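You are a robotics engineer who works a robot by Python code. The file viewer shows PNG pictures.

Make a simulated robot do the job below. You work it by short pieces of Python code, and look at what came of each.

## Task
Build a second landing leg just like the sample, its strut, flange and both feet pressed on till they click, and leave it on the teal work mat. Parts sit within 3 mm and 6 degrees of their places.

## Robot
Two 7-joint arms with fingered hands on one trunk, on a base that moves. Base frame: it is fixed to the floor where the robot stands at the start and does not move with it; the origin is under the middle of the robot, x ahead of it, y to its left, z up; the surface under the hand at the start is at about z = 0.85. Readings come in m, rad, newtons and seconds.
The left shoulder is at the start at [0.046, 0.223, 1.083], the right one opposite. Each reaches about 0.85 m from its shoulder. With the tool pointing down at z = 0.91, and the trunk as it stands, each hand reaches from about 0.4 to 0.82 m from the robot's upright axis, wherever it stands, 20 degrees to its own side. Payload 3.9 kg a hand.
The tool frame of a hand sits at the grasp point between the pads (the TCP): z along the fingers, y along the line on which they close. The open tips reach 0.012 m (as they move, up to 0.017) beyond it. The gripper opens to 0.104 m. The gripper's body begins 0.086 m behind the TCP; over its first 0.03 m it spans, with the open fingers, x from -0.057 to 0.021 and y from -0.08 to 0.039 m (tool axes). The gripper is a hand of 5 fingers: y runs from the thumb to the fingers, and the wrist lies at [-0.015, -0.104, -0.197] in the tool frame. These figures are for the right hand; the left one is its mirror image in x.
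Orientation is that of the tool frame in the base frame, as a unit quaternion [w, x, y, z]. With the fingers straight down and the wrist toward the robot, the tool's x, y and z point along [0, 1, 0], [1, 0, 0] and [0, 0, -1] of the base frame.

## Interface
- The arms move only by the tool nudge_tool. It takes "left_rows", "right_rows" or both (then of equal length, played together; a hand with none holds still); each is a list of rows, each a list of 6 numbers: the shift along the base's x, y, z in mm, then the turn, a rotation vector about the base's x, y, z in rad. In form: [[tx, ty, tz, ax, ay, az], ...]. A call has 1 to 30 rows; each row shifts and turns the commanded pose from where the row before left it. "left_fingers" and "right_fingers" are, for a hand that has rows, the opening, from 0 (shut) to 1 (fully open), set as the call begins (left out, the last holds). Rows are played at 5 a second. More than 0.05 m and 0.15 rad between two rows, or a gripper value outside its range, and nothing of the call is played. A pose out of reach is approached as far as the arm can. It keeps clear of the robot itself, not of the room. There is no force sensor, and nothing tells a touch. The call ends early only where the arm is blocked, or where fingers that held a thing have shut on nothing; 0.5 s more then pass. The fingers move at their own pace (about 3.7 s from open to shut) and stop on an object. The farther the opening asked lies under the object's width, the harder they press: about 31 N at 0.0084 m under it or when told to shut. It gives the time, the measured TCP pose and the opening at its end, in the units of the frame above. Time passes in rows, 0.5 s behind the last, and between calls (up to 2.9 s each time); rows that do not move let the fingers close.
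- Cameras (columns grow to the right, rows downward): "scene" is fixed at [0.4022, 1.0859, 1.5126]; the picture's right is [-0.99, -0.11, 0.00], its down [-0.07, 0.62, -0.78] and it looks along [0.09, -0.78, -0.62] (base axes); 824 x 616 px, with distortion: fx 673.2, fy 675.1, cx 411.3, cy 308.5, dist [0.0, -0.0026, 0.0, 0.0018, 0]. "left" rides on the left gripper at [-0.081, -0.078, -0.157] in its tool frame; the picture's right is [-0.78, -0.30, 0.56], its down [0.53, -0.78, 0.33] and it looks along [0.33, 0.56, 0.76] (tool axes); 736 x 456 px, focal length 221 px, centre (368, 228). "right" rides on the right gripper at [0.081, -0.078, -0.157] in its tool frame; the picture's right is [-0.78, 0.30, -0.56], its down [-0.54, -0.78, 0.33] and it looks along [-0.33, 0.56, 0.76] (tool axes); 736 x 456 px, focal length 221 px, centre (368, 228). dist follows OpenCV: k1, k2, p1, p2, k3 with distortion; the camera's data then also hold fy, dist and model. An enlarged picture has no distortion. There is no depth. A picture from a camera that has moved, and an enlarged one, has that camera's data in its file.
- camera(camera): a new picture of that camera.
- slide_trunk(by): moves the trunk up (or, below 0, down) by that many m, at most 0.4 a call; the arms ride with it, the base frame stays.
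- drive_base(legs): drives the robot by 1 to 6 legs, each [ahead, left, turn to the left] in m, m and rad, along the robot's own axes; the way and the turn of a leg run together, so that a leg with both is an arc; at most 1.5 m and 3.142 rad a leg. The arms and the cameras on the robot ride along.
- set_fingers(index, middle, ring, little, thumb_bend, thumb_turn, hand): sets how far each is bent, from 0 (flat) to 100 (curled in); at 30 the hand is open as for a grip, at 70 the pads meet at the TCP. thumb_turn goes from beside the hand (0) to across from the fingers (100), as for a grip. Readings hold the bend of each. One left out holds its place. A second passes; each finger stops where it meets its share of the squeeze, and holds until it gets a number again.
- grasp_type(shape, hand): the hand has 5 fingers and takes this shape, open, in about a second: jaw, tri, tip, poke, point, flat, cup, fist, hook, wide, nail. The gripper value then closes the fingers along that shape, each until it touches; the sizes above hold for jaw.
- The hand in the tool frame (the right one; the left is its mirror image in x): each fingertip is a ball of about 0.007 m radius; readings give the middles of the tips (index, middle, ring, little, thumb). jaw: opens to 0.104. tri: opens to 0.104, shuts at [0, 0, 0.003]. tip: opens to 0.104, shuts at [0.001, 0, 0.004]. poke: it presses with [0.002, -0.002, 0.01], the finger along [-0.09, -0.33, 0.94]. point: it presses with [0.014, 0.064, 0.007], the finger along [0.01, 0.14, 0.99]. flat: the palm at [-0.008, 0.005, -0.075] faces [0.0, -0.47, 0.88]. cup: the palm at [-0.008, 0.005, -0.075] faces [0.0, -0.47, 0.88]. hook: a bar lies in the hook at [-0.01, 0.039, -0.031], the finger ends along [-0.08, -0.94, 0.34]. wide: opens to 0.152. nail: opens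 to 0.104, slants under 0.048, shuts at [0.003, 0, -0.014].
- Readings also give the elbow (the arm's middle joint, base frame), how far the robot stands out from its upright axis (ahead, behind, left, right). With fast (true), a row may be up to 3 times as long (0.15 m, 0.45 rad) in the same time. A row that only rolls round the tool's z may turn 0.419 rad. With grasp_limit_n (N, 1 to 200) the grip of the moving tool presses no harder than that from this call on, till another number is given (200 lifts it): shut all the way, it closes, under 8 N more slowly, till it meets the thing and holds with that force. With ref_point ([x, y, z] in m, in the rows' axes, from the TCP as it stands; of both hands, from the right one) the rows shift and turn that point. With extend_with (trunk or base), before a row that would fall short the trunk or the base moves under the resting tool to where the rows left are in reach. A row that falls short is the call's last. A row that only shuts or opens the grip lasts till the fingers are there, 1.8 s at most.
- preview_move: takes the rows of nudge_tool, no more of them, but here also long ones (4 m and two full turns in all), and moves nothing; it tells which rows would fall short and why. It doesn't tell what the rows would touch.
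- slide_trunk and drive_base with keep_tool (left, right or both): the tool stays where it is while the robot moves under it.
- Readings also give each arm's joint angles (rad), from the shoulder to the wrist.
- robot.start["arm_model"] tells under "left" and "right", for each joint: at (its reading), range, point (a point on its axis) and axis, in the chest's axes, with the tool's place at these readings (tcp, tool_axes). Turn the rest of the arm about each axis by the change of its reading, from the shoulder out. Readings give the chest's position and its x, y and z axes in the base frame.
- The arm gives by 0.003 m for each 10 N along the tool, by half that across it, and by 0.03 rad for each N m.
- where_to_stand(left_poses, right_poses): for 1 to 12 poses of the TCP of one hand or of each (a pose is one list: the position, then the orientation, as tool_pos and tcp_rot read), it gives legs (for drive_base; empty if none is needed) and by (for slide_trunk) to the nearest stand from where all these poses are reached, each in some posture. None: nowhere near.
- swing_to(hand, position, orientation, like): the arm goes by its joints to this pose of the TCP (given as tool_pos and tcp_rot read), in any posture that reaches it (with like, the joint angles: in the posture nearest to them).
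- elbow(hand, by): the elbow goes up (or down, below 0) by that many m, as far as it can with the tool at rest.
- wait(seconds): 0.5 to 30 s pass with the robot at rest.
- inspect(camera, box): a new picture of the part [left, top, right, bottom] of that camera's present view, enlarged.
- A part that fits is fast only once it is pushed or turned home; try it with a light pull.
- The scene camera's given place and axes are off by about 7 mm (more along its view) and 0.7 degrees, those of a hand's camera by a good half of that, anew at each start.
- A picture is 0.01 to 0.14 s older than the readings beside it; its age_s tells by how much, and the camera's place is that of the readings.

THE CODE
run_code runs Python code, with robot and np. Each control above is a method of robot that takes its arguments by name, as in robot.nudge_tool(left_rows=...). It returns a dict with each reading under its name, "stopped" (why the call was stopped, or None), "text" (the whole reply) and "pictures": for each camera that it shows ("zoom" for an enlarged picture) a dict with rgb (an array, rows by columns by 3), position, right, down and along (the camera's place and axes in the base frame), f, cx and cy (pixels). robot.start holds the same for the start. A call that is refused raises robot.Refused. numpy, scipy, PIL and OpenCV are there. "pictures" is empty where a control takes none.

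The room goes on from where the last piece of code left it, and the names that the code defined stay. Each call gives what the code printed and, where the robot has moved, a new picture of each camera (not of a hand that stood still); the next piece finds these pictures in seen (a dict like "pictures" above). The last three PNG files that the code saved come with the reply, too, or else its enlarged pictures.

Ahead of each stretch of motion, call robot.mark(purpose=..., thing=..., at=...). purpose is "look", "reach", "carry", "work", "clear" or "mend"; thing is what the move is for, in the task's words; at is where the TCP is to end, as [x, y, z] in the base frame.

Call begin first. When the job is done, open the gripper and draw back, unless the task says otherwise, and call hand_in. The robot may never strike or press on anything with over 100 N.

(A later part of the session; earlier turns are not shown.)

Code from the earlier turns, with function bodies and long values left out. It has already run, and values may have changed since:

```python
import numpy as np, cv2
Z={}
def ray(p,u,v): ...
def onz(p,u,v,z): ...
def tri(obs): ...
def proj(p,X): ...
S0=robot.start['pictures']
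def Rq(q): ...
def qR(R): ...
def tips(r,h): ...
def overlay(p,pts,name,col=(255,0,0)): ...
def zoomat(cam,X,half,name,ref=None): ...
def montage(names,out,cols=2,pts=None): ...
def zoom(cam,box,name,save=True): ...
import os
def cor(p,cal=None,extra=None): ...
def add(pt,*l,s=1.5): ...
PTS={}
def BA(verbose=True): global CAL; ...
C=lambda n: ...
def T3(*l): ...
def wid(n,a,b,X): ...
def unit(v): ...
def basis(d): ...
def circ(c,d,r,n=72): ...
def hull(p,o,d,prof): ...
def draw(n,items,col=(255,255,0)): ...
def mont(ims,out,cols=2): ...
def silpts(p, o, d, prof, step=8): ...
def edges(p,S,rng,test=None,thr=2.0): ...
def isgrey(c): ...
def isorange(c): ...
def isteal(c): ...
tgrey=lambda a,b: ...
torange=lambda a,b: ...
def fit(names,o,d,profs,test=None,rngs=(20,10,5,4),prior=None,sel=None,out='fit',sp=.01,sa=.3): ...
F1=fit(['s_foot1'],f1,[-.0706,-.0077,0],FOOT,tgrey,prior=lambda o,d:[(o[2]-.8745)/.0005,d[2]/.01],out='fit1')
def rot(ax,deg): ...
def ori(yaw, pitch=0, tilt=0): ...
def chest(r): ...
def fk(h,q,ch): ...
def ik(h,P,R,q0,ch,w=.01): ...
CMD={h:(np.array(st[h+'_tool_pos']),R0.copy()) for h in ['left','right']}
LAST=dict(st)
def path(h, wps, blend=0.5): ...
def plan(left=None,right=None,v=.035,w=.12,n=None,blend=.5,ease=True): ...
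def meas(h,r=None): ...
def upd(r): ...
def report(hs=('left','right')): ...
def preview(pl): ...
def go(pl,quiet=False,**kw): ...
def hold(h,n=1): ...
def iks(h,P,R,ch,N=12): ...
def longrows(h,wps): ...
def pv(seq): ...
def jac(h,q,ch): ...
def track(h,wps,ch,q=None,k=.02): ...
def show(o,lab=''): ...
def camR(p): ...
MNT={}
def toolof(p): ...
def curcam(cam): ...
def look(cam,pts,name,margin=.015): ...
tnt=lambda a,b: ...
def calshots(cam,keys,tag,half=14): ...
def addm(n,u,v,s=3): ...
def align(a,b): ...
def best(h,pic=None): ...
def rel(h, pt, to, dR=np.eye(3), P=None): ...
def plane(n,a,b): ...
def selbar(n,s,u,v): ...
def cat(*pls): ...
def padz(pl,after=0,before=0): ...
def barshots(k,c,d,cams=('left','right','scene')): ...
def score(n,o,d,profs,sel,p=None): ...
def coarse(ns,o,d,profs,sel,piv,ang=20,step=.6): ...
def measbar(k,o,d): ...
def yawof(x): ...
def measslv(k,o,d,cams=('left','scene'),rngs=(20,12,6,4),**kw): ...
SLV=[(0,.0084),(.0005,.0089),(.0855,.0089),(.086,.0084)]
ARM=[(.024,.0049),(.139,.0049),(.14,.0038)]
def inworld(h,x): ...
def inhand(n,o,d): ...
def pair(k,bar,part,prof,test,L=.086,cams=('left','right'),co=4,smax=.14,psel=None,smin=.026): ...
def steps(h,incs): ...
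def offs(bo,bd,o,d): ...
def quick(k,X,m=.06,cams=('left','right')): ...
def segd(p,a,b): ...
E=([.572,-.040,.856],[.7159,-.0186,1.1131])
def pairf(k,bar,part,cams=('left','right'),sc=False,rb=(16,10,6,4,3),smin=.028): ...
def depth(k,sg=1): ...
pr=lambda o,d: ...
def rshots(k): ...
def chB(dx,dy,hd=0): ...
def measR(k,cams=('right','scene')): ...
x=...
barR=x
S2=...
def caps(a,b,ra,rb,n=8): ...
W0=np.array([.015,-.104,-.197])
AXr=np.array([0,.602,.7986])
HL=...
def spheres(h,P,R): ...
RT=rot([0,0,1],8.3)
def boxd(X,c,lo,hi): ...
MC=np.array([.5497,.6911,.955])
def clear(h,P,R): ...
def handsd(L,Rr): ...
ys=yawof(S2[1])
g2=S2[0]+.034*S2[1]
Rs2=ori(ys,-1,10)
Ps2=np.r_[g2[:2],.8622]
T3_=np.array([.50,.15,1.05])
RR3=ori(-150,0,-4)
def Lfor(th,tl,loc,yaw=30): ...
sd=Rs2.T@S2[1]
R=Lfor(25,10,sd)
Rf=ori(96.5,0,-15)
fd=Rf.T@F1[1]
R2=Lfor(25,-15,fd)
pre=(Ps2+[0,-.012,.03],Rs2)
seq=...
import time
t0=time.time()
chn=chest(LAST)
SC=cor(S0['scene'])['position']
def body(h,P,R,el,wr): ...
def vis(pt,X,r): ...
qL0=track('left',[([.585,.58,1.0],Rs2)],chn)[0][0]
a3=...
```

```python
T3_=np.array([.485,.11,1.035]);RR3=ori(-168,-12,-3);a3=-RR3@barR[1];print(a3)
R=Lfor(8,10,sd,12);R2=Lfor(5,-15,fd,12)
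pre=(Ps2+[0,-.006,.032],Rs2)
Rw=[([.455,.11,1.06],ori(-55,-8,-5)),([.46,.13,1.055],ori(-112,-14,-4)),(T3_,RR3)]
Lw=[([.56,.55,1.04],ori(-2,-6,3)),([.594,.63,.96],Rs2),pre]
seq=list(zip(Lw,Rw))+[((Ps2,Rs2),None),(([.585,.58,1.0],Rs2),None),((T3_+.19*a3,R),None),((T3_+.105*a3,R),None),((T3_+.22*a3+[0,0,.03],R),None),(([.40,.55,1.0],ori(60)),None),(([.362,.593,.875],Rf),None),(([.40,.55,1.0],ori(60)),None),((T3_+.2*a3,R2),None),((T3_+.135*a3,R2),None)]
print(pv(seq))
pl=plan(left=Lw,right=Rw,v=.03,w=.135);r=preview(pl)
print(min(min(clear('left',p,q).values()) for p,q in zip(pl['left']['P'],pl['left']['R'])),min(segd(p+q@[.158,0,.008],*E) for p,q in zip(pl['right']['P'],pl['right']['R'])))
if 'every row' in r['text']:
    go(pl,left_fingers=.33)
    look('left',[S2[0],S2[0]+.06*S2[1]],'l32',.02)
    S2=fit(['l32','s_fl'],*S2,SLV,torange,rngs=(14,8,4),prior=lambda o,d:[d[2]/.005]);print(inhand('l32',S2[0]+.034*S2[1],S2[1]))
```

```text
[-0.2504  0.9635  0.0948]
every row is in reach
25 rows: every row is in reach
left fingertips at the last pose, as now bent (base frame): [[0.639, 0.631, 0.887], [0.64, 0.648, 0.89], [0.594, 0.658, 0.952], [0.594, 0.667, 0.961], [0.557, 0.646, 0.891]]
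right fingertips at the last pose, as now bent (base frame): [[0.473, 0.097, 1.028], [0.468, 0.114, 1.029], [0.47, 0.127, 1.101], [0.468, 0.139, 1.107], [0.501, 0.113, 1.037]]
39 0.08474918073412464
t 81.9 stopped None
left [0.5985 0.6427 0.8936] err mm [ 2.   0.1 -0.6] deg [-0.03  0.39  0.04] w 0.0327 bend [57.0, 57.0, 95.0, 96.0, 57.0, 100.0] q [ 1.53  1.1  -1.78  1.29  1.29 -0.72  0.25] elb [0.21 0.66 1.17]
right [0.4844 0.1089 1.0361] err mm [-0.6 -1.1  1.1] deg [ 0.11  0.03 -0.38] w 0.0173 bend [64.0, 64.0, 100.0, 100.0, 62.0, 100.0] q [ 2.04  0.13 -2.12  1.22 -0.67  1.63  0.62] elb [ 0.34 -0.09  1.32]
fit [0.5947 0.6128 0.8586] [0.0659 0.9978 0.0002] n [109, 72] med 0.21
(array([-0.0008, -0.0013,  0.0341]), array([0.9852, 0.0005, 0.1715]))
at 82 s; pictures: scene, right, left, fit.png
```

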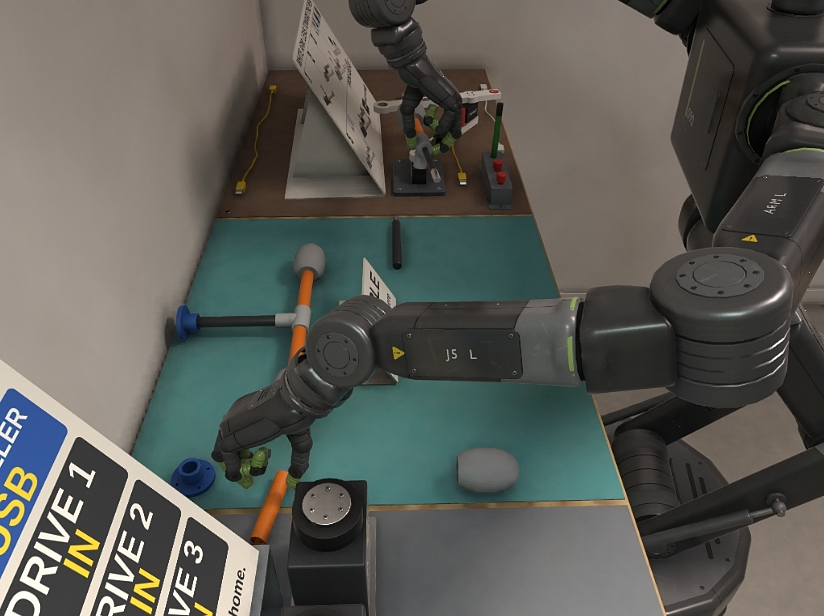

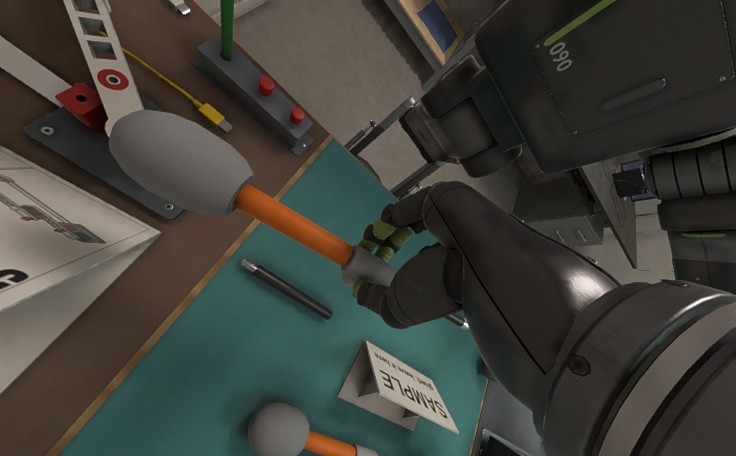

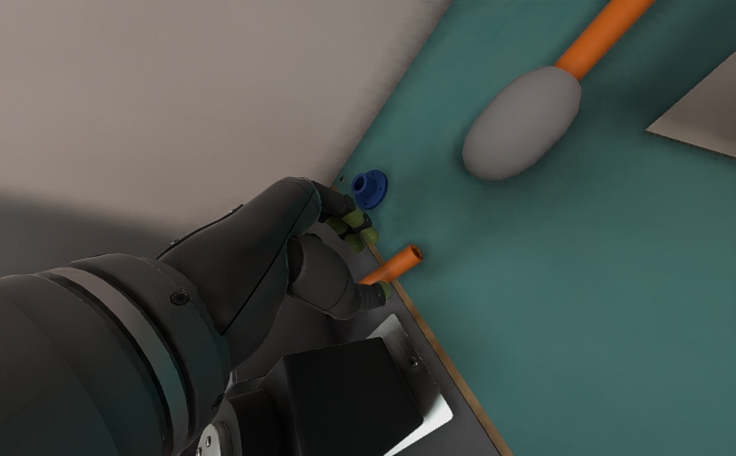

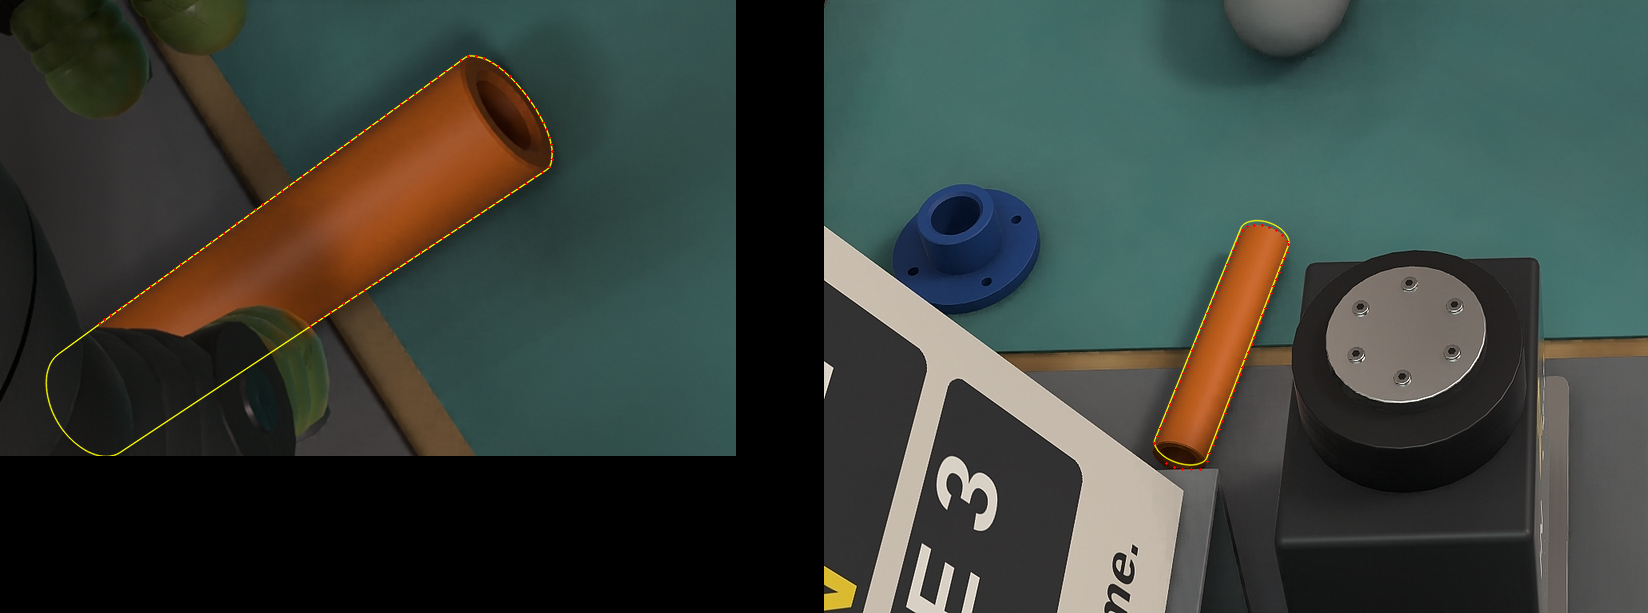

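```python
Z['l32_0']=seen['left'];Z['l32_0']['cam']='left'
pc=onz(C('l32_0'),392,313,.854);print('plate corner',pc,onz(C('l32_0'),455,416,.854),'motor foot',onz(C('l32_0'),381,337,.854))
look('left',PTS['flh'],'l32_fl',.035)
g2=S2[0]+.035*S2[1];Ps2=np.r_[g2[:2],.8622];th_=Ps2+Rs2@LAST['left_fingertips'][4];print('thumb',th_,np.linalg.norm((th_-pc)[:2]))
if np.linalg.norm((th_-pc)[:2])>.012:
    go(plan(left=[(Ps2+[-.001,0,-.0006],Rs2)],v=.012));print([LAST['left_fingertips'][k] for k in (0,1,4)])
    look('left',[S2[0],S2[0]+.06*S2[1]],'l33',.025);look('scene',[S2[0],S2[0]+.086*S2[1]],'s33',.035)
    o,d=fit(['l33','s33'],*S2,SLV,torange,rngs=(12,6,4),prior=lambda o,d:[d[2]/.005]);print(inhand('l33',o+.035*d,d))
```

```text
plate corner [0.5639 0.6679 0.854 ] [0.4811 0.6534 0.854 ] motor foot [0.5512 0.6908 0.854 ]
thumb [0.5711 0.6502 0.86  ] 0.019076607285895327
t 83.3 stopped None
left [0.5988 0.6453 0.8633] err mm [ 2.8 -2.4  1.7] deg [-0.21 -0.07 -0.16] w 0.0338 bend [58.0, 57.0, 95.0, 96.0, 57.0, 100.0] q [ 1.46  1.08 -1.78  1.24  1.28 -0.64  0.24] elb [0.21 0.66 1.16]
[[-0.0079, 0.0231, 0.0026], [0.0088, 0.0239, 0.004], [0.0003, -0.026, 0.0027]]
fit [0.5927 0.6186 0.864 ] [0.0652 0.9979 0.0001] n [51, 110] med 0.16
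(array([ 0.0069, -0.0047,  0.0021]), array([ 0.9855, -0.0022,  0.1697]))
at 83 s; pictures: scene, left, fit.png
```

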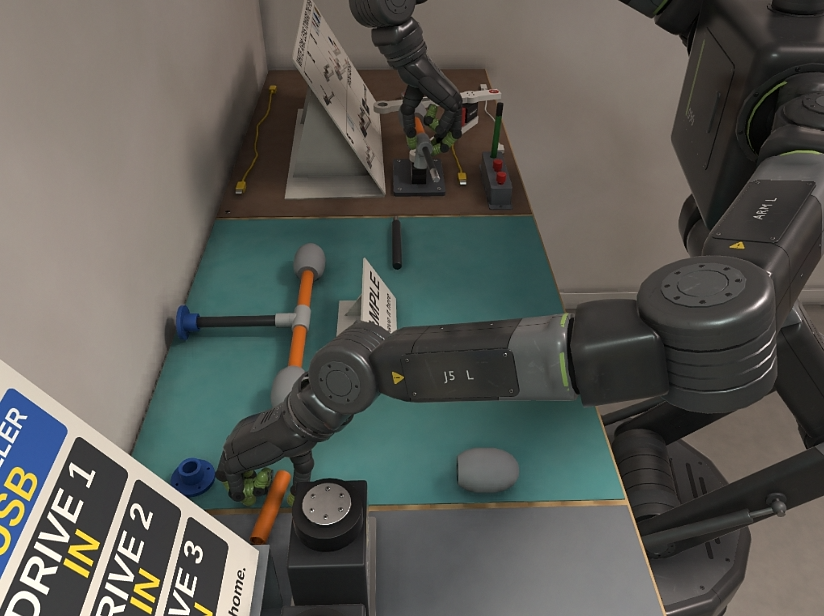

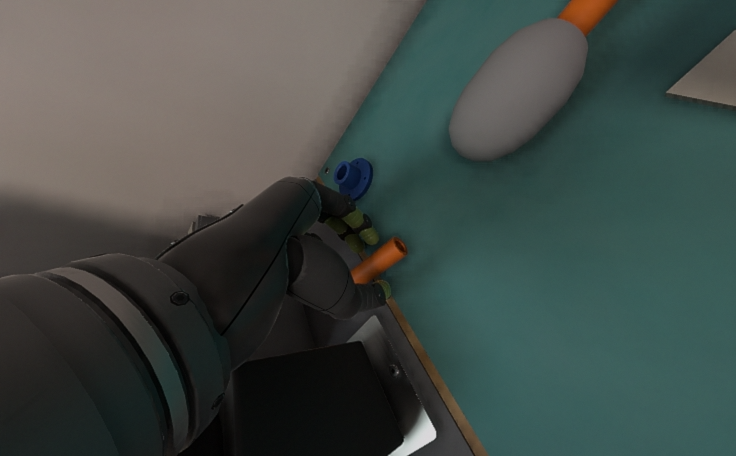

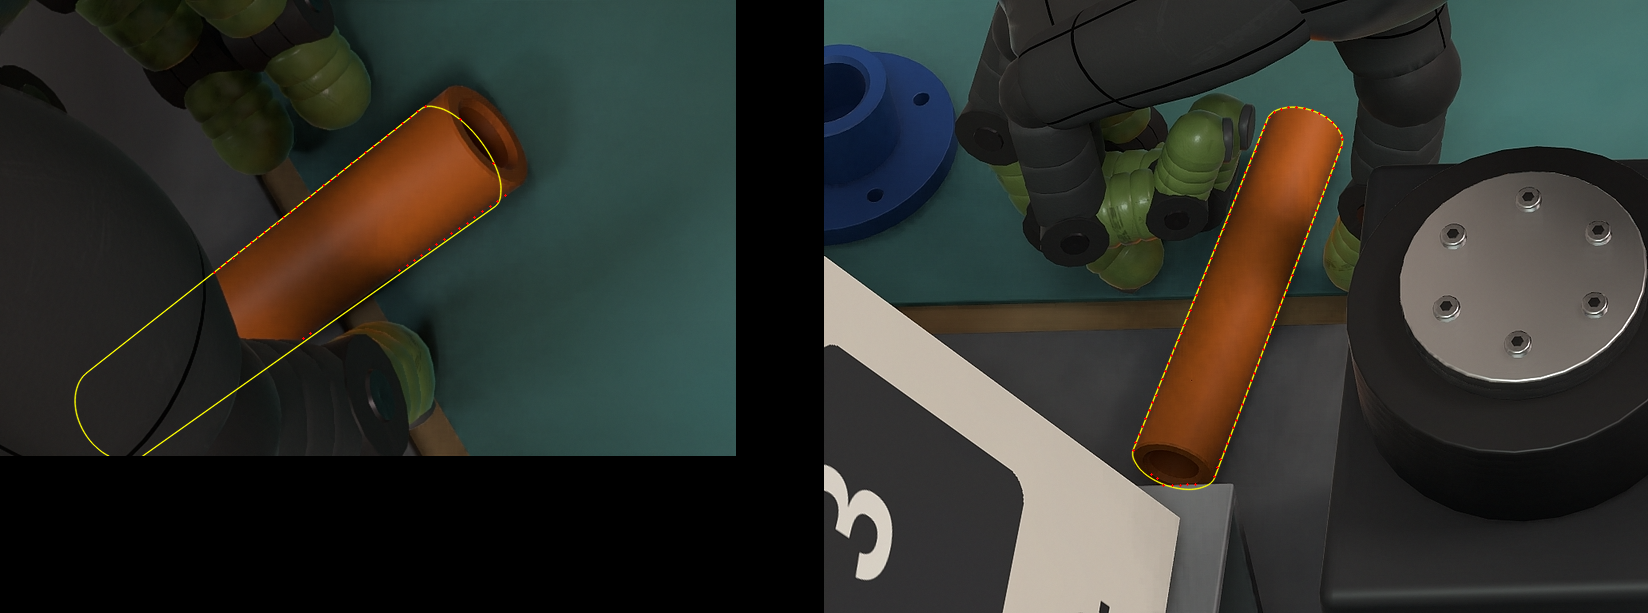

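```python
o,d=fit(['l33'],*S2,SLV,torange,rngs=(24,12,6,4),prior=lambda o,d:[d[2]/.005],out=None);print(inhand('l33',o+.033*d,d),toolof(Z['l33'])[0])
go(padz(steps('left',[[-.001,.002,-.0022]]),5),left_fingers=.06,grasp_limit_n=10)
print([LAST['left_fingertips'][k] for k in (0,1,4)],LAST['right_gripper_width'])
o,d,P,R=measslv(34,*S2,rngs=(24,16,10,6,4))
```

```text
fit [0.5944 0.6146 0.8607] [ 0.0654  0.9979 -0.    ] n [74] med 0.04
(array([ 0.0006, -0.0026,  0.0042]), array([ 0.9855, -0.002 ,  0.1698])) [0.5991 0.6461 0.8648]
t 85.0 stopped None
left [0.6007 0.647  0.8644] err mm [ 5.7 -2.7  5. ] deg [-0.14 -0.32 -0.18] w 0.0155 bend [62.0, 66.0, 100.0, 100.0, 64.0, 100.0] q [ 1.46  1.08 -1.77  1.24  1.29 -0.64  0.23] elb [0.21 0.66 1.16]
[[-0.0093, 0.0162, 0.0034], [0.0079, 0.0129, 0.0038], [-0.0009, -0.0132, 0.0023]] 0.0174
fit [0.6033 0.6148 0.8574] [-0.0601  0.998   0.0181] n [62, 84] med 0.49
sleeve in L [-0.0321  0.0054  0.001 ] [ 0.9801 -0.1293  0.1507] at grip [ 0.0218 -0.0017  0.0093]
at 85 s; pictures: scene, left, fit.png
```

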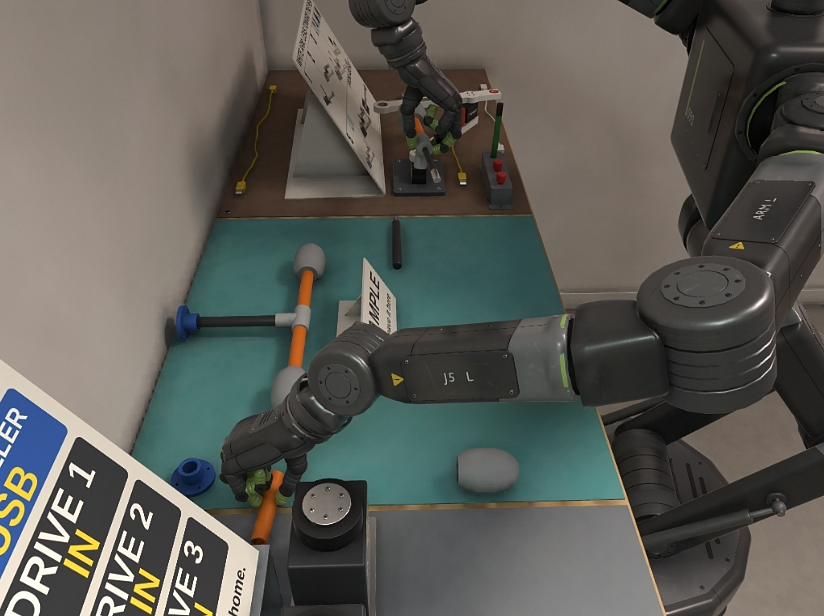

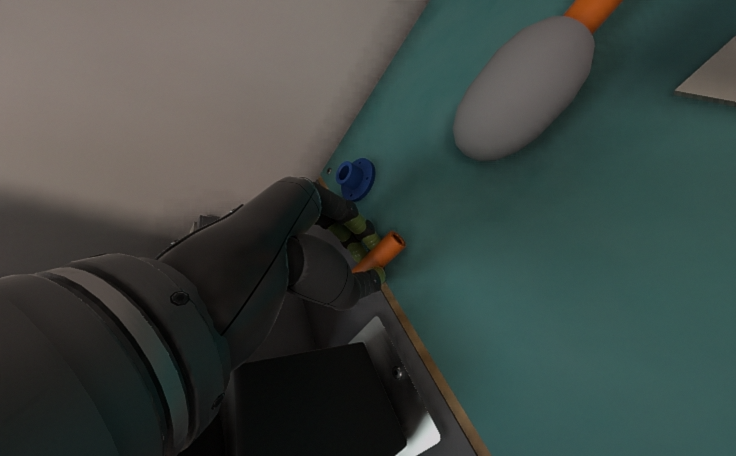

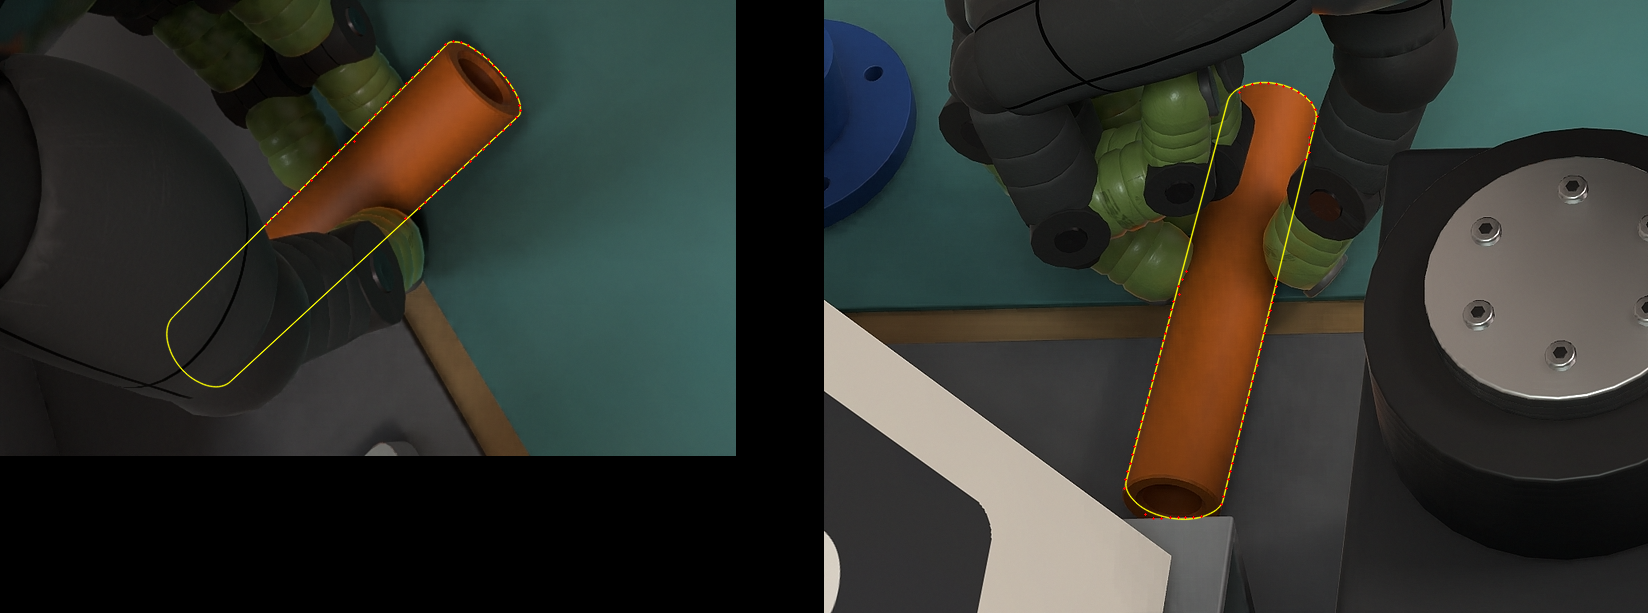

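```python
slvL=inhand('l34_s',o,d)
robot.mark(purpose='carry',thing='sleeve',at=(T3_+.105*a3).tolist())
go(steps('left',[[.002,0,.003],[.001,-.001,.003],[0,-.001,.003],[0,-.001,.003]]))
print([LAST['left_fingertips'][k] for k in (0,1,4)])
o,d,P,R=measslv(35,*inworld('left',slvL),rngs=(30,24,16,10,6,4));slvL=inhand('l35_s',o,d);print(slvL[0]+.033*slvL[1])
```

```text
t 86.3 stopped None
left [0.5991 0.6451 0.8711] err mm [ 1.1 -1.6 -0.3] deg [ 0.05  0.31 -0.05] w 0.0137 bend [64.0, 66.0, 100.0, 100.0, 65.0, 100.0] q [ 1.48  1.08 -1.77  1.25  1.28 -0.67  0.24] elb [0.21 0.66 1.16]
[[-0.0088, 0.0146, 0.0041], [0.0092, 0.013, 0.0039], [0.0005, -0.0142, 0.0021]]
fit [0.6004 0.6139 0.8663] [ 0.0112  0.9988 -0.0478] n [57, 78] med 0.89
sleeve in L [-0.0316  0.0015 -0.0006] [ 0.9736 -0.0568  0.2209] at grip [ 0.022  -0.0016  0.0115]
[ 0.0006 -0.0004  0.0067]
at 86 s; pictures: scene, left, fit.png
```

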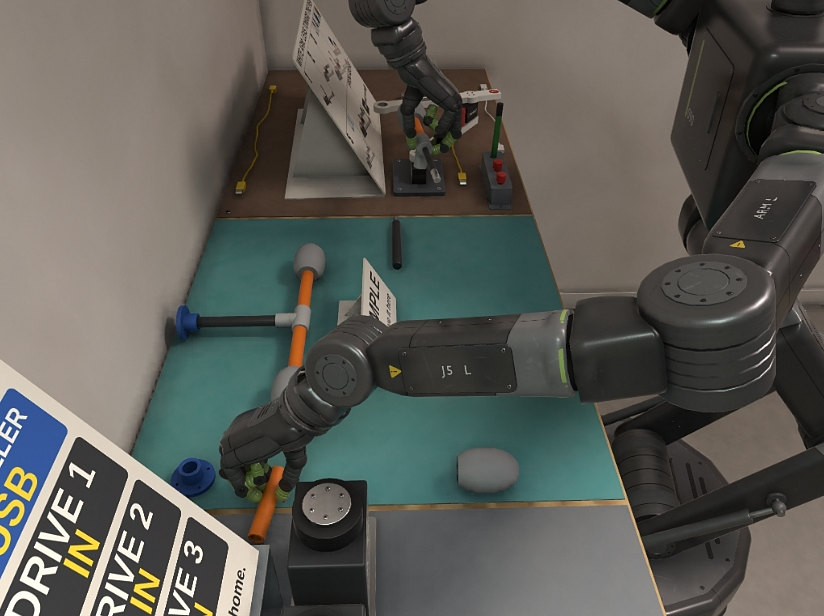

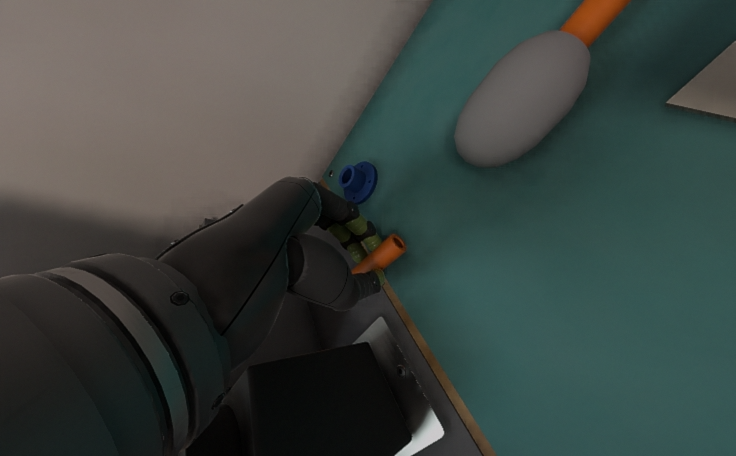

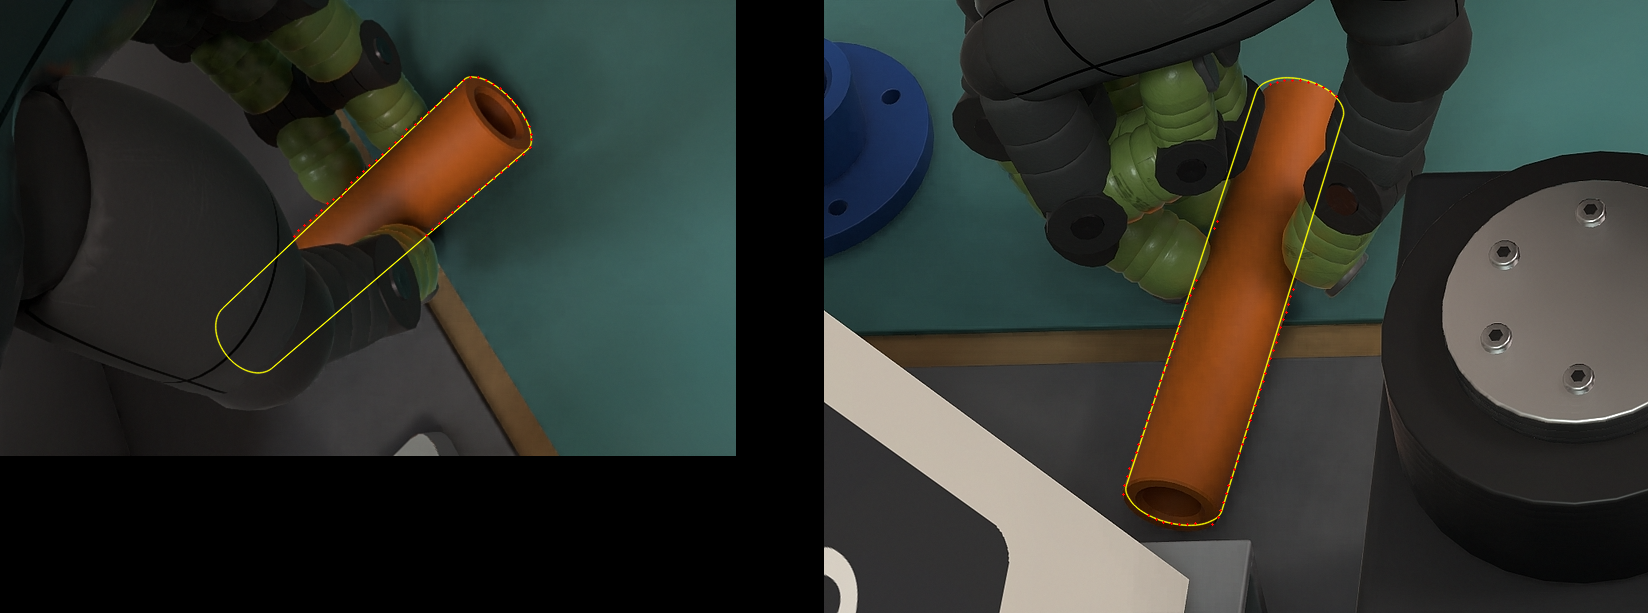

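```python
def shift(a,b,mask):
    A=cv2.cvtColor(a,cv2.COLOR_RGB2LAB)[...,1].astype(float);B=cv2.cvtColor(b,cv2.COLOR_RGB2LAB)[...,1].astype(float)
    out=[]
    for X in(A,B):
        m=np.clip((X-135)/10,0,1);yy,xx=np.mgrid[:m.shape[0],:m.shape[1]];out.append([m.sum(),(m*xx).sum()/m.sum(),(m*yy).sum()/m.sum()])
    return np.array(out)
A_=zoom('left',[335,220,425,295],'l35_z',False)['rgb']
upd(robot.wait(seconds=2))
B_=zoom('left',[335,220,425,295],'l36_z',False)['rgb'];print(shift(A_,B_,None),LAST['left_gripper_width'],[LAST['left_fingertips'][k] for k in (0,1,4)])
for n in('l35_z','l36_z'):
    o,d=fit([n],*inworld('left',slvL),SLV,torange,rngs=(16,10,6,4),out=None);x=inhand(n,o,d);print(x,x[0]+.033*x[1])
mont([A_,B_],'m')
```

```text
[[33860.2      382.3525   213.2101]
 [33240.4      382.8265   211.2299]] 0.0145 [[-0.0088, 0.0146, 0.0041], [0.0092, 0.013, 0.0039], [-0.0005, -0.014, 0.0013]]
fit [0.5995 0.6134 0.8673] [ 0.0259  0.999  -0.0376] n [80] med 0.06
(array([-0.032 ,  0.0006, -0.0017]), array([ 0.9766, -0.0424,  0.2107])) [ 0.0002 -0.0008  0.0052]
fit [0.5999 0.6133 0.867 ] [ 0.0104  0.9996 -0.0281] n [79] med 0.05
(array([-0.0322,  0.0011, -0.0016]), array([ 0.9777, -0.0579,  0.2016])) [ 0.     -0.0008  0.0051]
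at 88 s; pictures: scene, m.png
```

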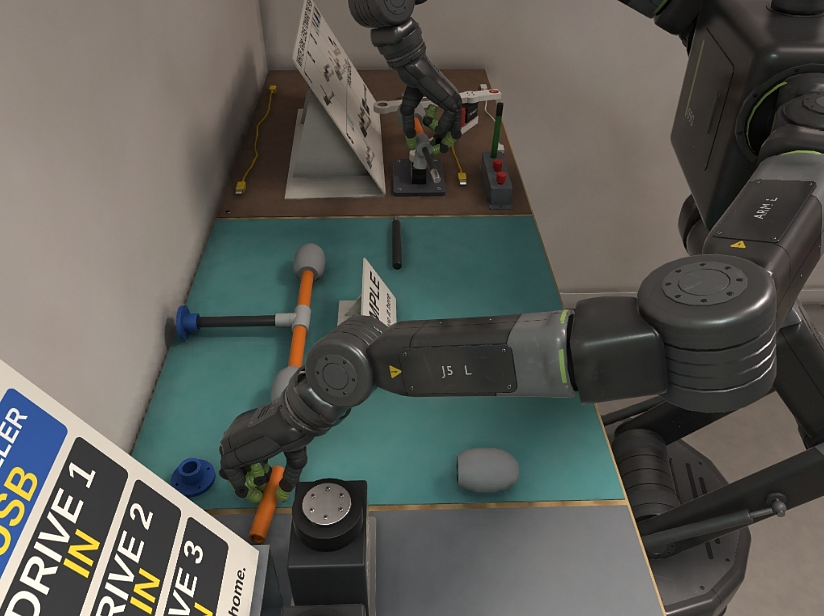

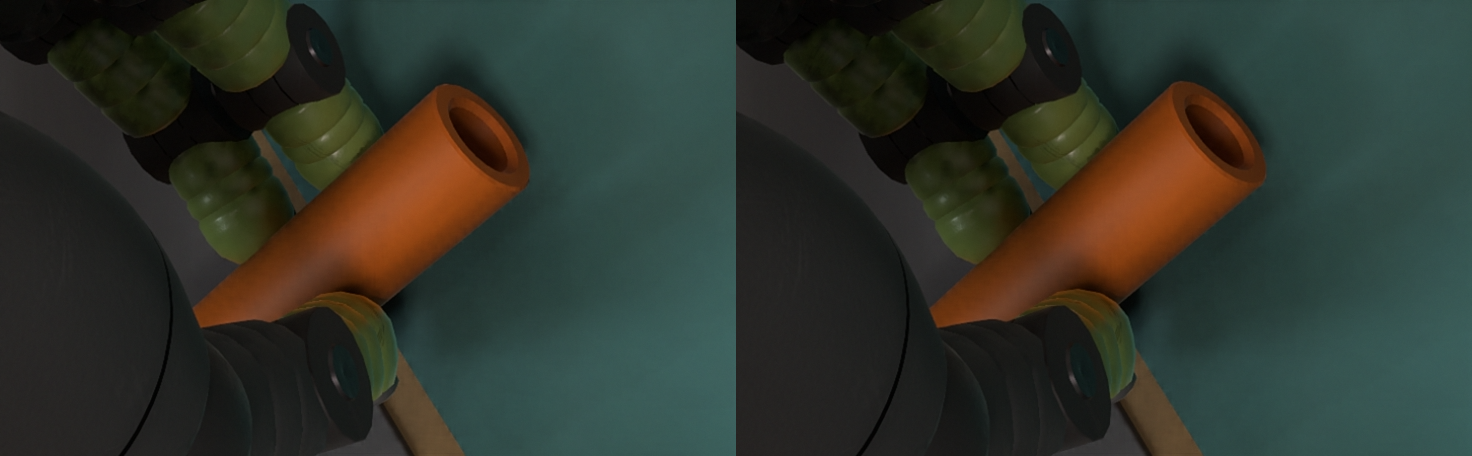

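```python
slvL=x
barR=measR(36);os.remove('fitb.png')
barR2=(barR[0],-barR[1]);bo,bd=inworld('right',barR2);a3=bd
RLi=Lfor(8,12,slvL[1],12);Pi=bo+(.14+.014)*bd-RLi@slvL[0]
PL,RL=CMD['left']
pl=plan(left=[(PL+[0,-.03,.085],RL),([.47,.42,1.05],ori(8,4,8)),(Pi+.03*bd,RLi),(Pi,RLi)],v=.028,w=.1)
r=preview(pl);print(min(min(clear('left',p,q).values()) for p,q in zip(pl['left']['P'],pl['left']['R'])))
if 'every row' in r['text']:
    go(pl);print([LAST['left_fingertips'][k] for k in (0,1,4)],LAST['right_gripper_width'])
    bo,bd=inworld('right',barR2);o,d=inworld('left',slvL);ims=[]
    for cam in('left','scene','right'):
        n=cam[0]+'37_p';look(cam,[bo+.06*bd,o+.086*d],n,.02);ims.append(draw(n,[(bo,bd,ARM),(o,d,SLV)]))
    mont(ims,'m')
```

```text
fit [0.4843 0.1112 1.0375] [ 0.2354 -0.9663 -0.1038] n [181, 144] med 0.9
bar in R [-0.0014 -0.0009 -0.0034] [ 0.9983 -0.0152  0.056 ]
19 rows: every row is in reach
left fingertips at the last pose, as now bent (base frame): [[0.46, 0.284, 1.059], [0.455, 0.301, 1.064], [0.43, 0.289, 1.133], [0.426, 0.299, 1.14], [0.43, 0.287, 1.06]]
23
t 93.3 stopped None
left [0.4442 0.29   1.065 ] err mm [3.4 1.  0.6] deg [ 0.02  0.24 -0.15] w 0.012 bend [63.0, 66.0, 100.0, 100.0, 65.0, 100.0] q [ 2.04  0.49 -1.83  2.17  1.17 -1.77  1.69] elb [0.31 0.52 1.31]
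[[-0.0092, 0.015, 0.0048], [0.0091, 0.0124, 0.0028], [-0.0002, -0.0138, 0.0032]] 0.0173
at 93 s; pictures: scene, left, m.png
```

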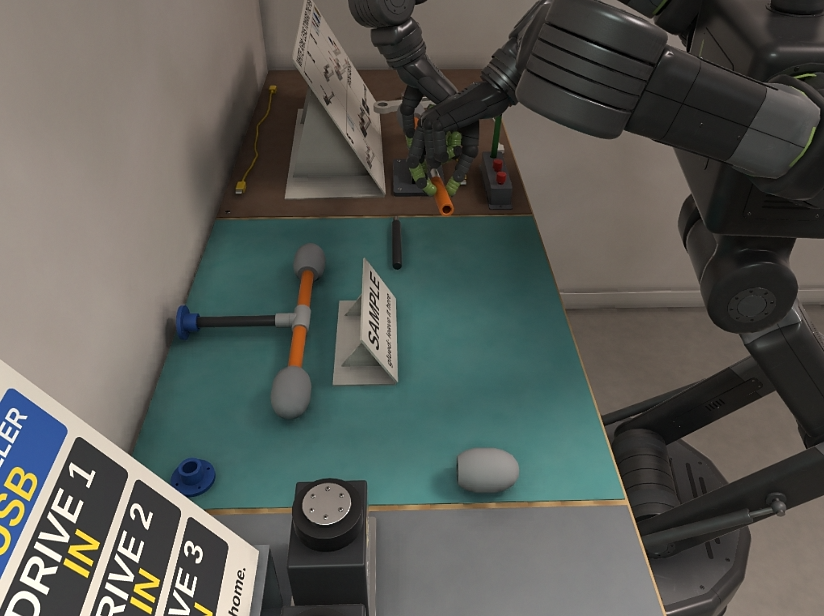

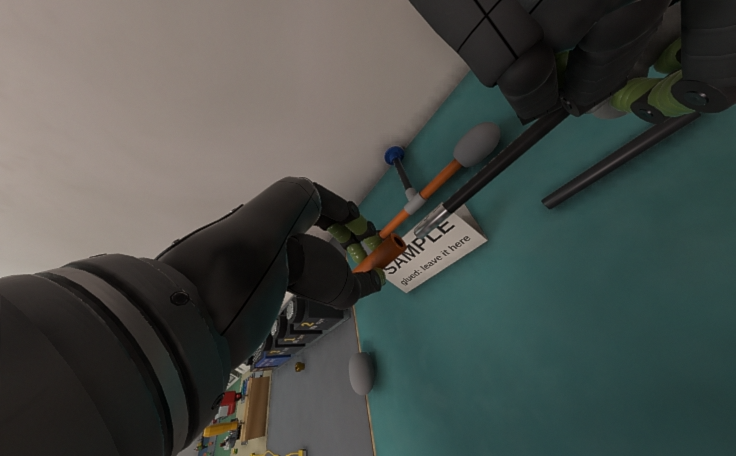

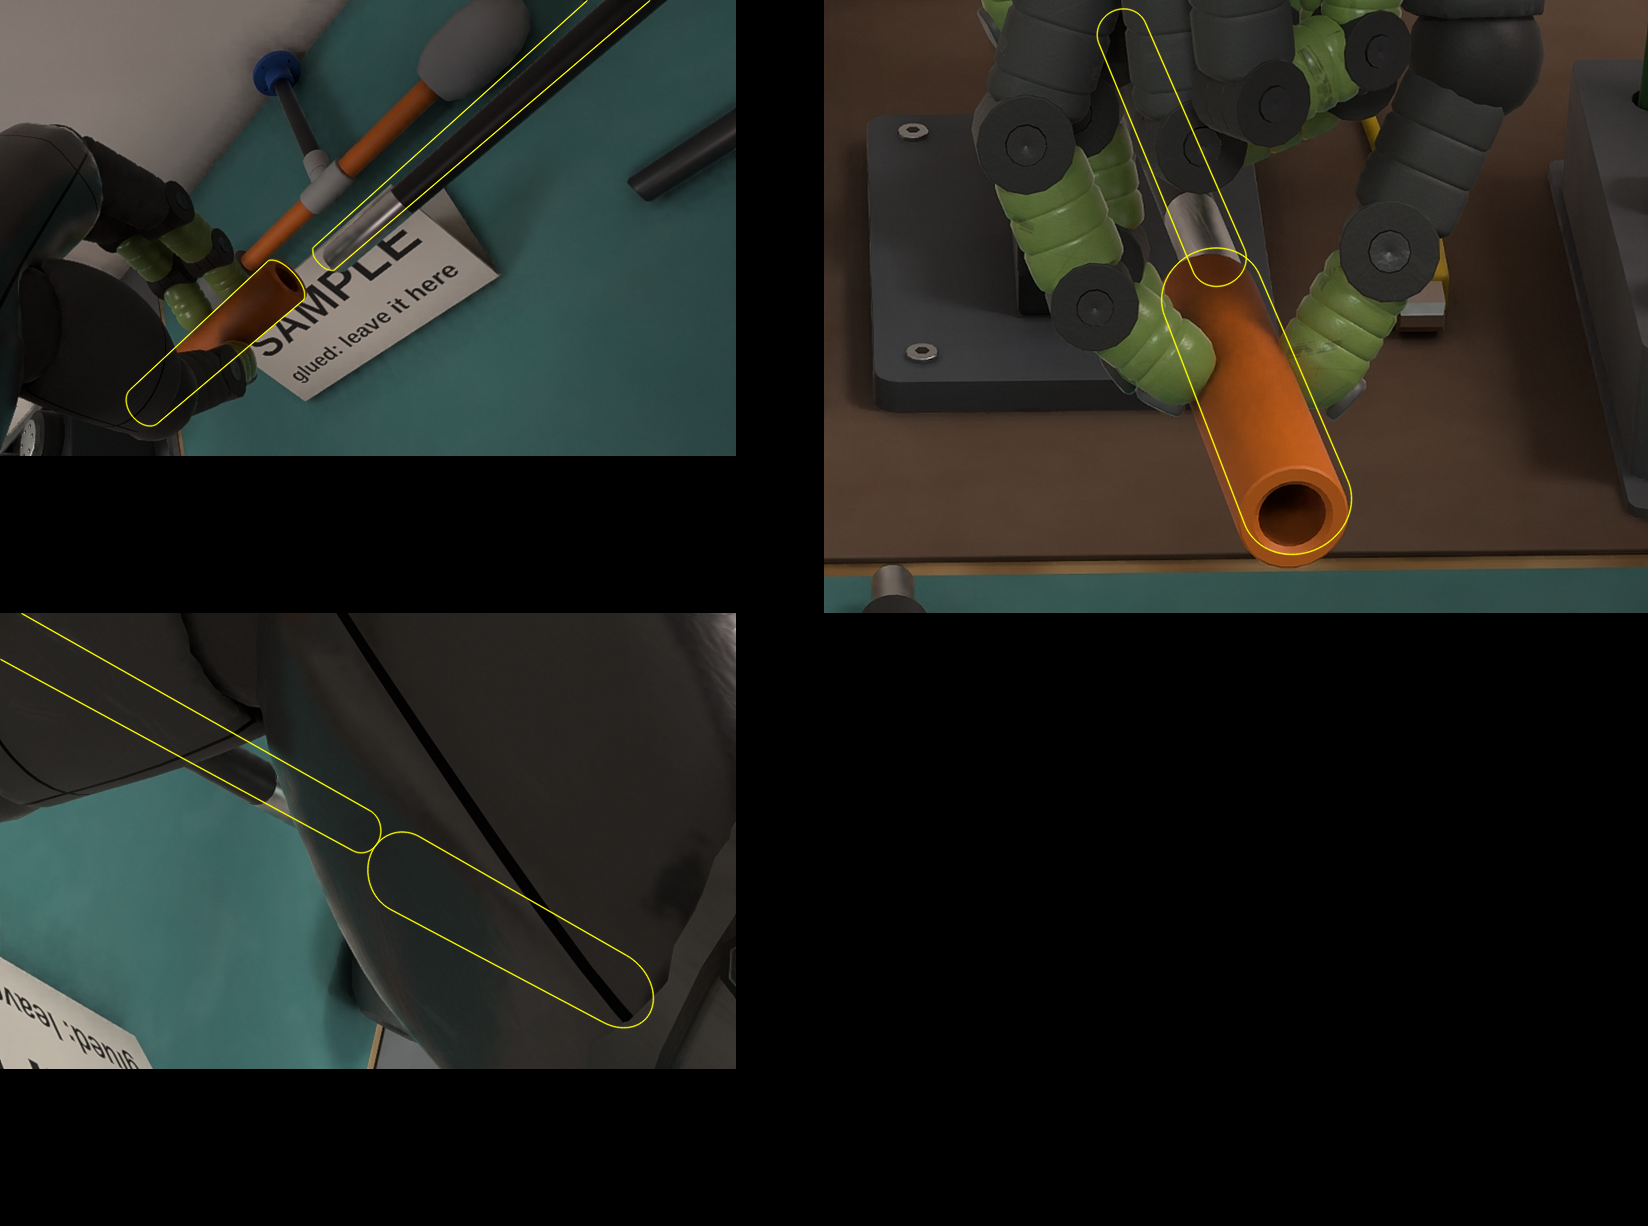

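```python
BACK=[[(-.107,.0089),(-.024,.0089)]]
def pair2(k,bar,part,rb=(20,14,8,5,3),smax=.134):
    bo,bd=bar;o,d=part
    look('left',[bo+.11*bd,o+.035*d],'l%s_p'%k,.016);look('left',[bo+.05*bd,bo+.15*bd],'l%s_b'%k,.015)
    look('scene',[bo+.10*bd,o+.086*d],'s%s_p'%k,.016);look('right',[bo-.12*bd,bo+.02*bd],'r%s_b'%k,.02)
    def sel(n,s,u,v):
        if n[0]=='r': return -.104<s<-.03
        if n[0]=='s': return .105<s<smax
        return s>.062
    bo,bd=fit(['l%s_b'%k,'l%s_p'%k,'s%s_p'%k,'r%s_b'%k],bo,bd,[ARM]+BACK,None,rngs=rb,sel=sel,out='fitb')
    o,d=fit(['l%s_p'%k,'s%s_p'%k],o,d,SLV,torange,rngs=(24,16,10,6,4),out='fitp')
    gap,off=offs(bo,bd,o,d)
    print('gap %.1f'%(gap*1000),'offset',(off*1000).round(2),'angle',np.degrees(np.cross(d,bd)).round(2))
    print('bar in R',*inhand('r%s_b'%k,bo,bd),'part in L',*inhand('l%s_p'%k,o,d))
    return bo,bd,o,d
bo,bd,o,d=pair2(37,inworld('right',barR2),inworld('left',slvL))
```

```text
fit [0.4844 0.1092 1.0359] [-0.2367  0.9659  0.1054] n [114, 109, 16, 86] med 0.5
fit [0.4524 0.2596 1.0555] [-0.2386  0.9667  0.0924] n [56, 98] med 0.37
gap 14.9 offset [4.69 0.82 3.5 ] angle [ 0.72  0.19 -0.1 ]
bar in R [-0.0007 -0.     -0.0009] [-0.9983  0.0172 -0.0565] part in L [-0.0321  0.0018 -0.0007] [ 0.9743 -0.0667  0.2153]
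at 93 s; pictures: fitb.png, fitp.png
```

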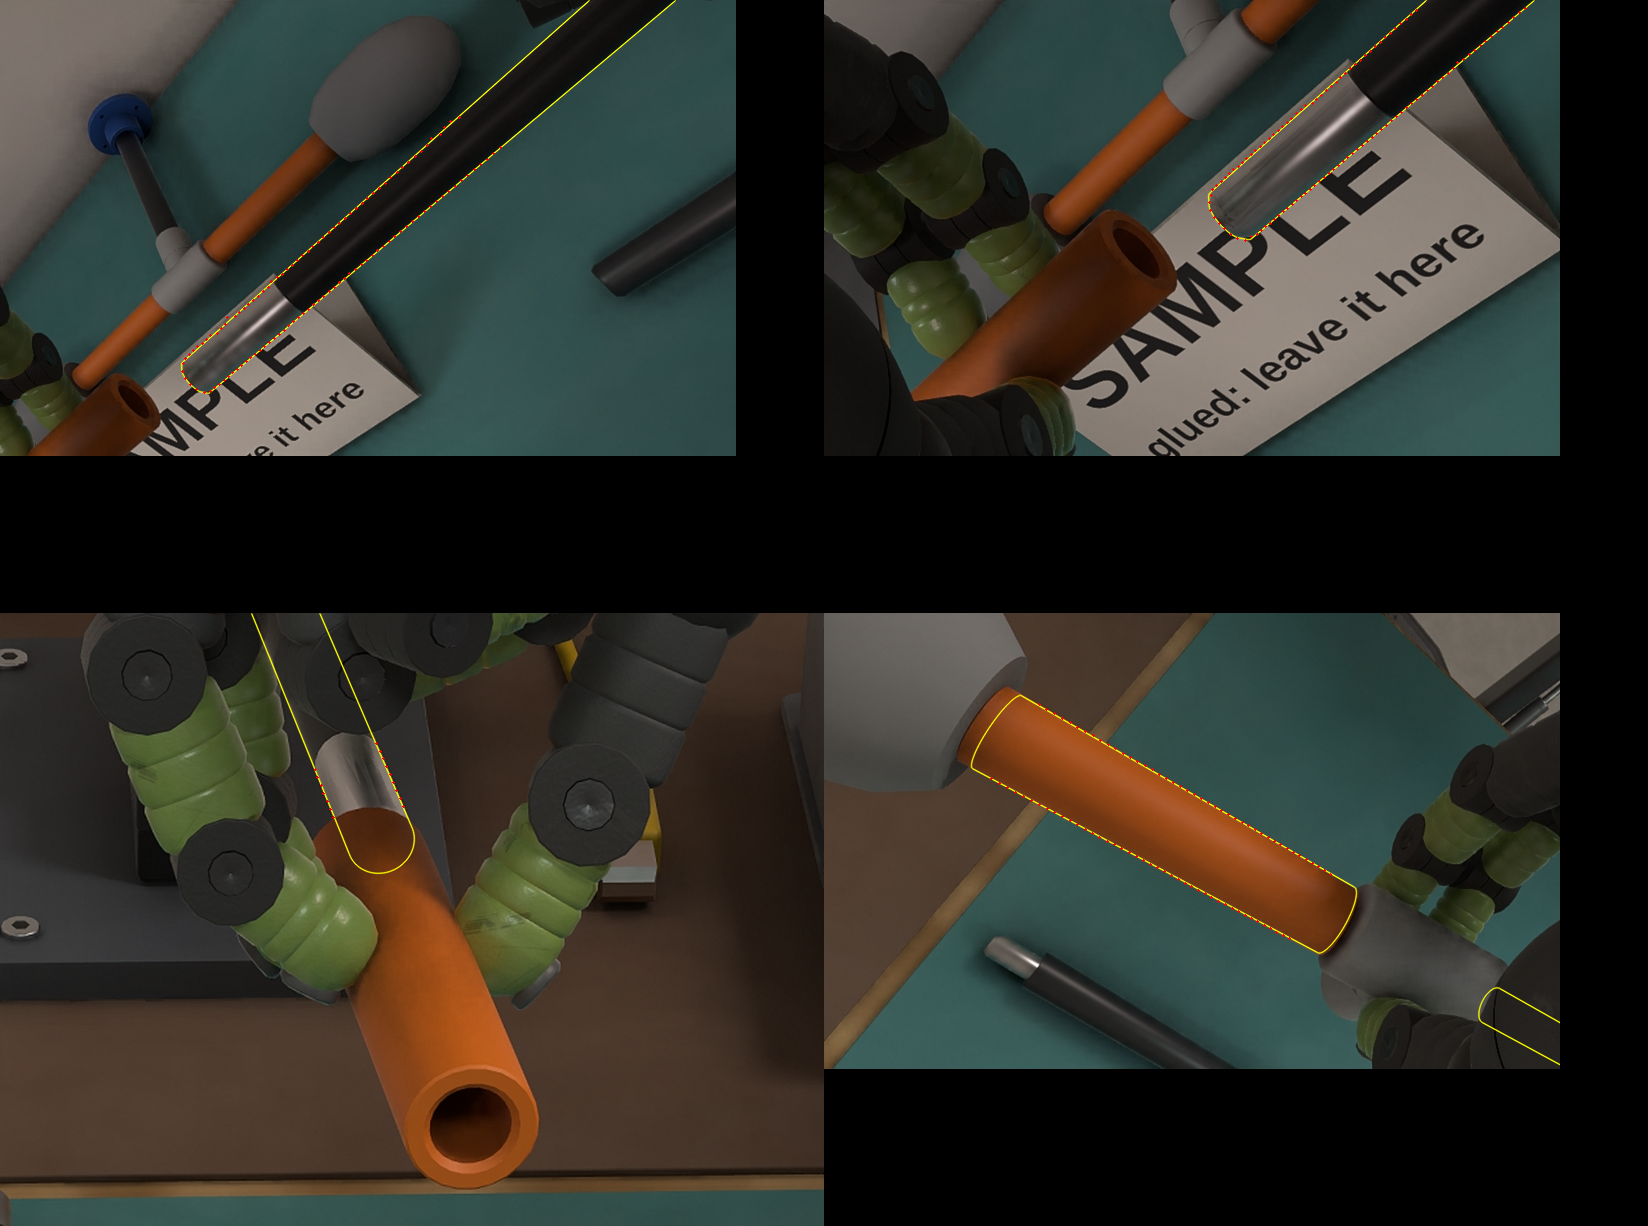

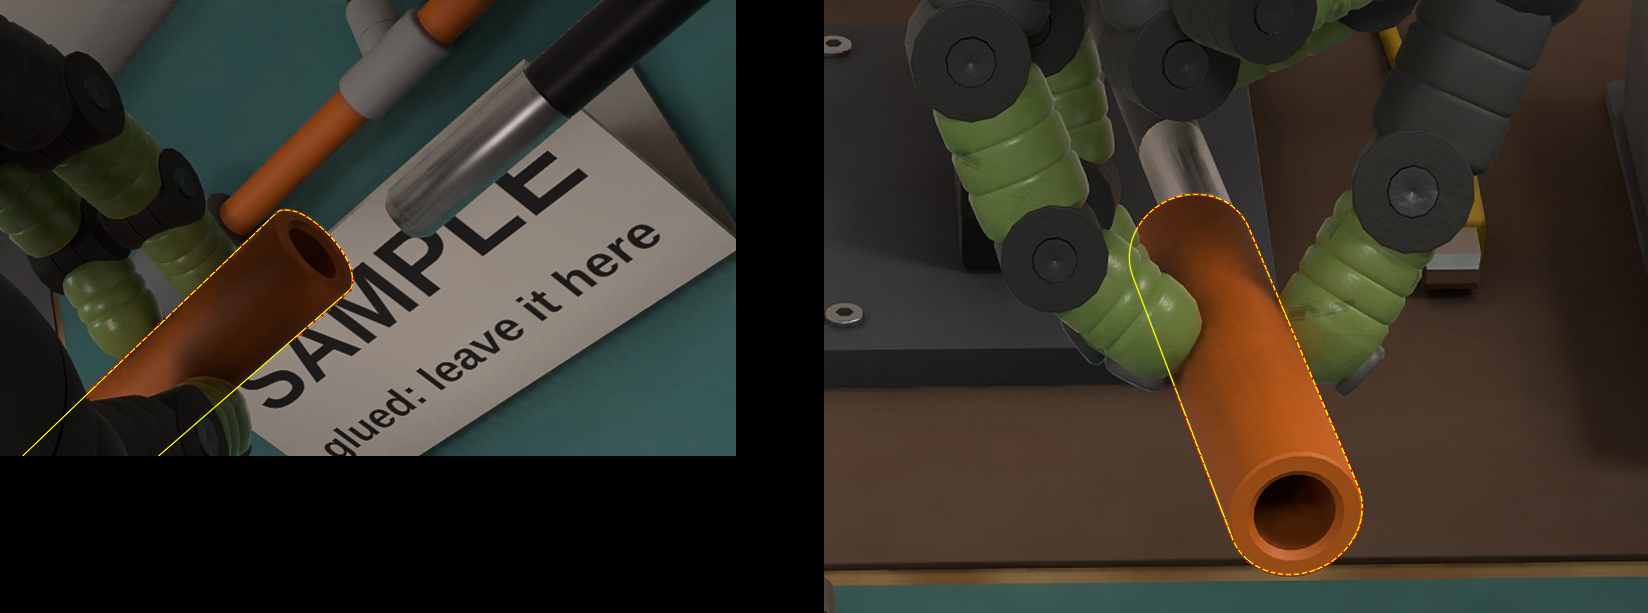

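```python
slvL=inhand('l37_p',o,d);barR2=inhand('r37_b',bo,bd)
w=rel('left',o,bo+.1438*bd+[.0012,0,0],align(d,bd))
go(plan(left=[w],n=3))
bo,bd,o,d=pair2(38,(bo,bd),inworld('left',slvL),rb=(12,8,5,3),smax=.124)
```

```text
t 94.1 stopped None
left [0.4426 0.2767 1.0611] err mm [ 2.5 -0.7  0.8] deg [0.   0.34 0.12] w 0.012 bend [63.0, 66.0, 100.0, 100.0, 65.0, 100.0] q [ 2.09  0.42 -1.89  2.15  1.21 -1.73  1.73] elb [0.31 0.5  1.33]
fit [0.4847 0.1085 1.0369] [-0.2368  0.9665  0.0989] n [115, 103, 14, 89] med 0.49
fit [0.4512 0.2488 1.0503] [-0.2451  0.9645  0.098 ] n [67, 102] med 1.04
gap 4.9 offset [ 0.77  0.29 -0.91] angle [ 0.04  0.06 -0.49]
bar in R [-0.0004 -0.0006 -0.0019] [-0.9986  0.0187 -0.0499] part in L [-0.0317  0.0024  0.0005] [ 0.9729 -0.0703  0.2204]
at 94 s; pictures: scene, left, fitb.png, fitp.png
```

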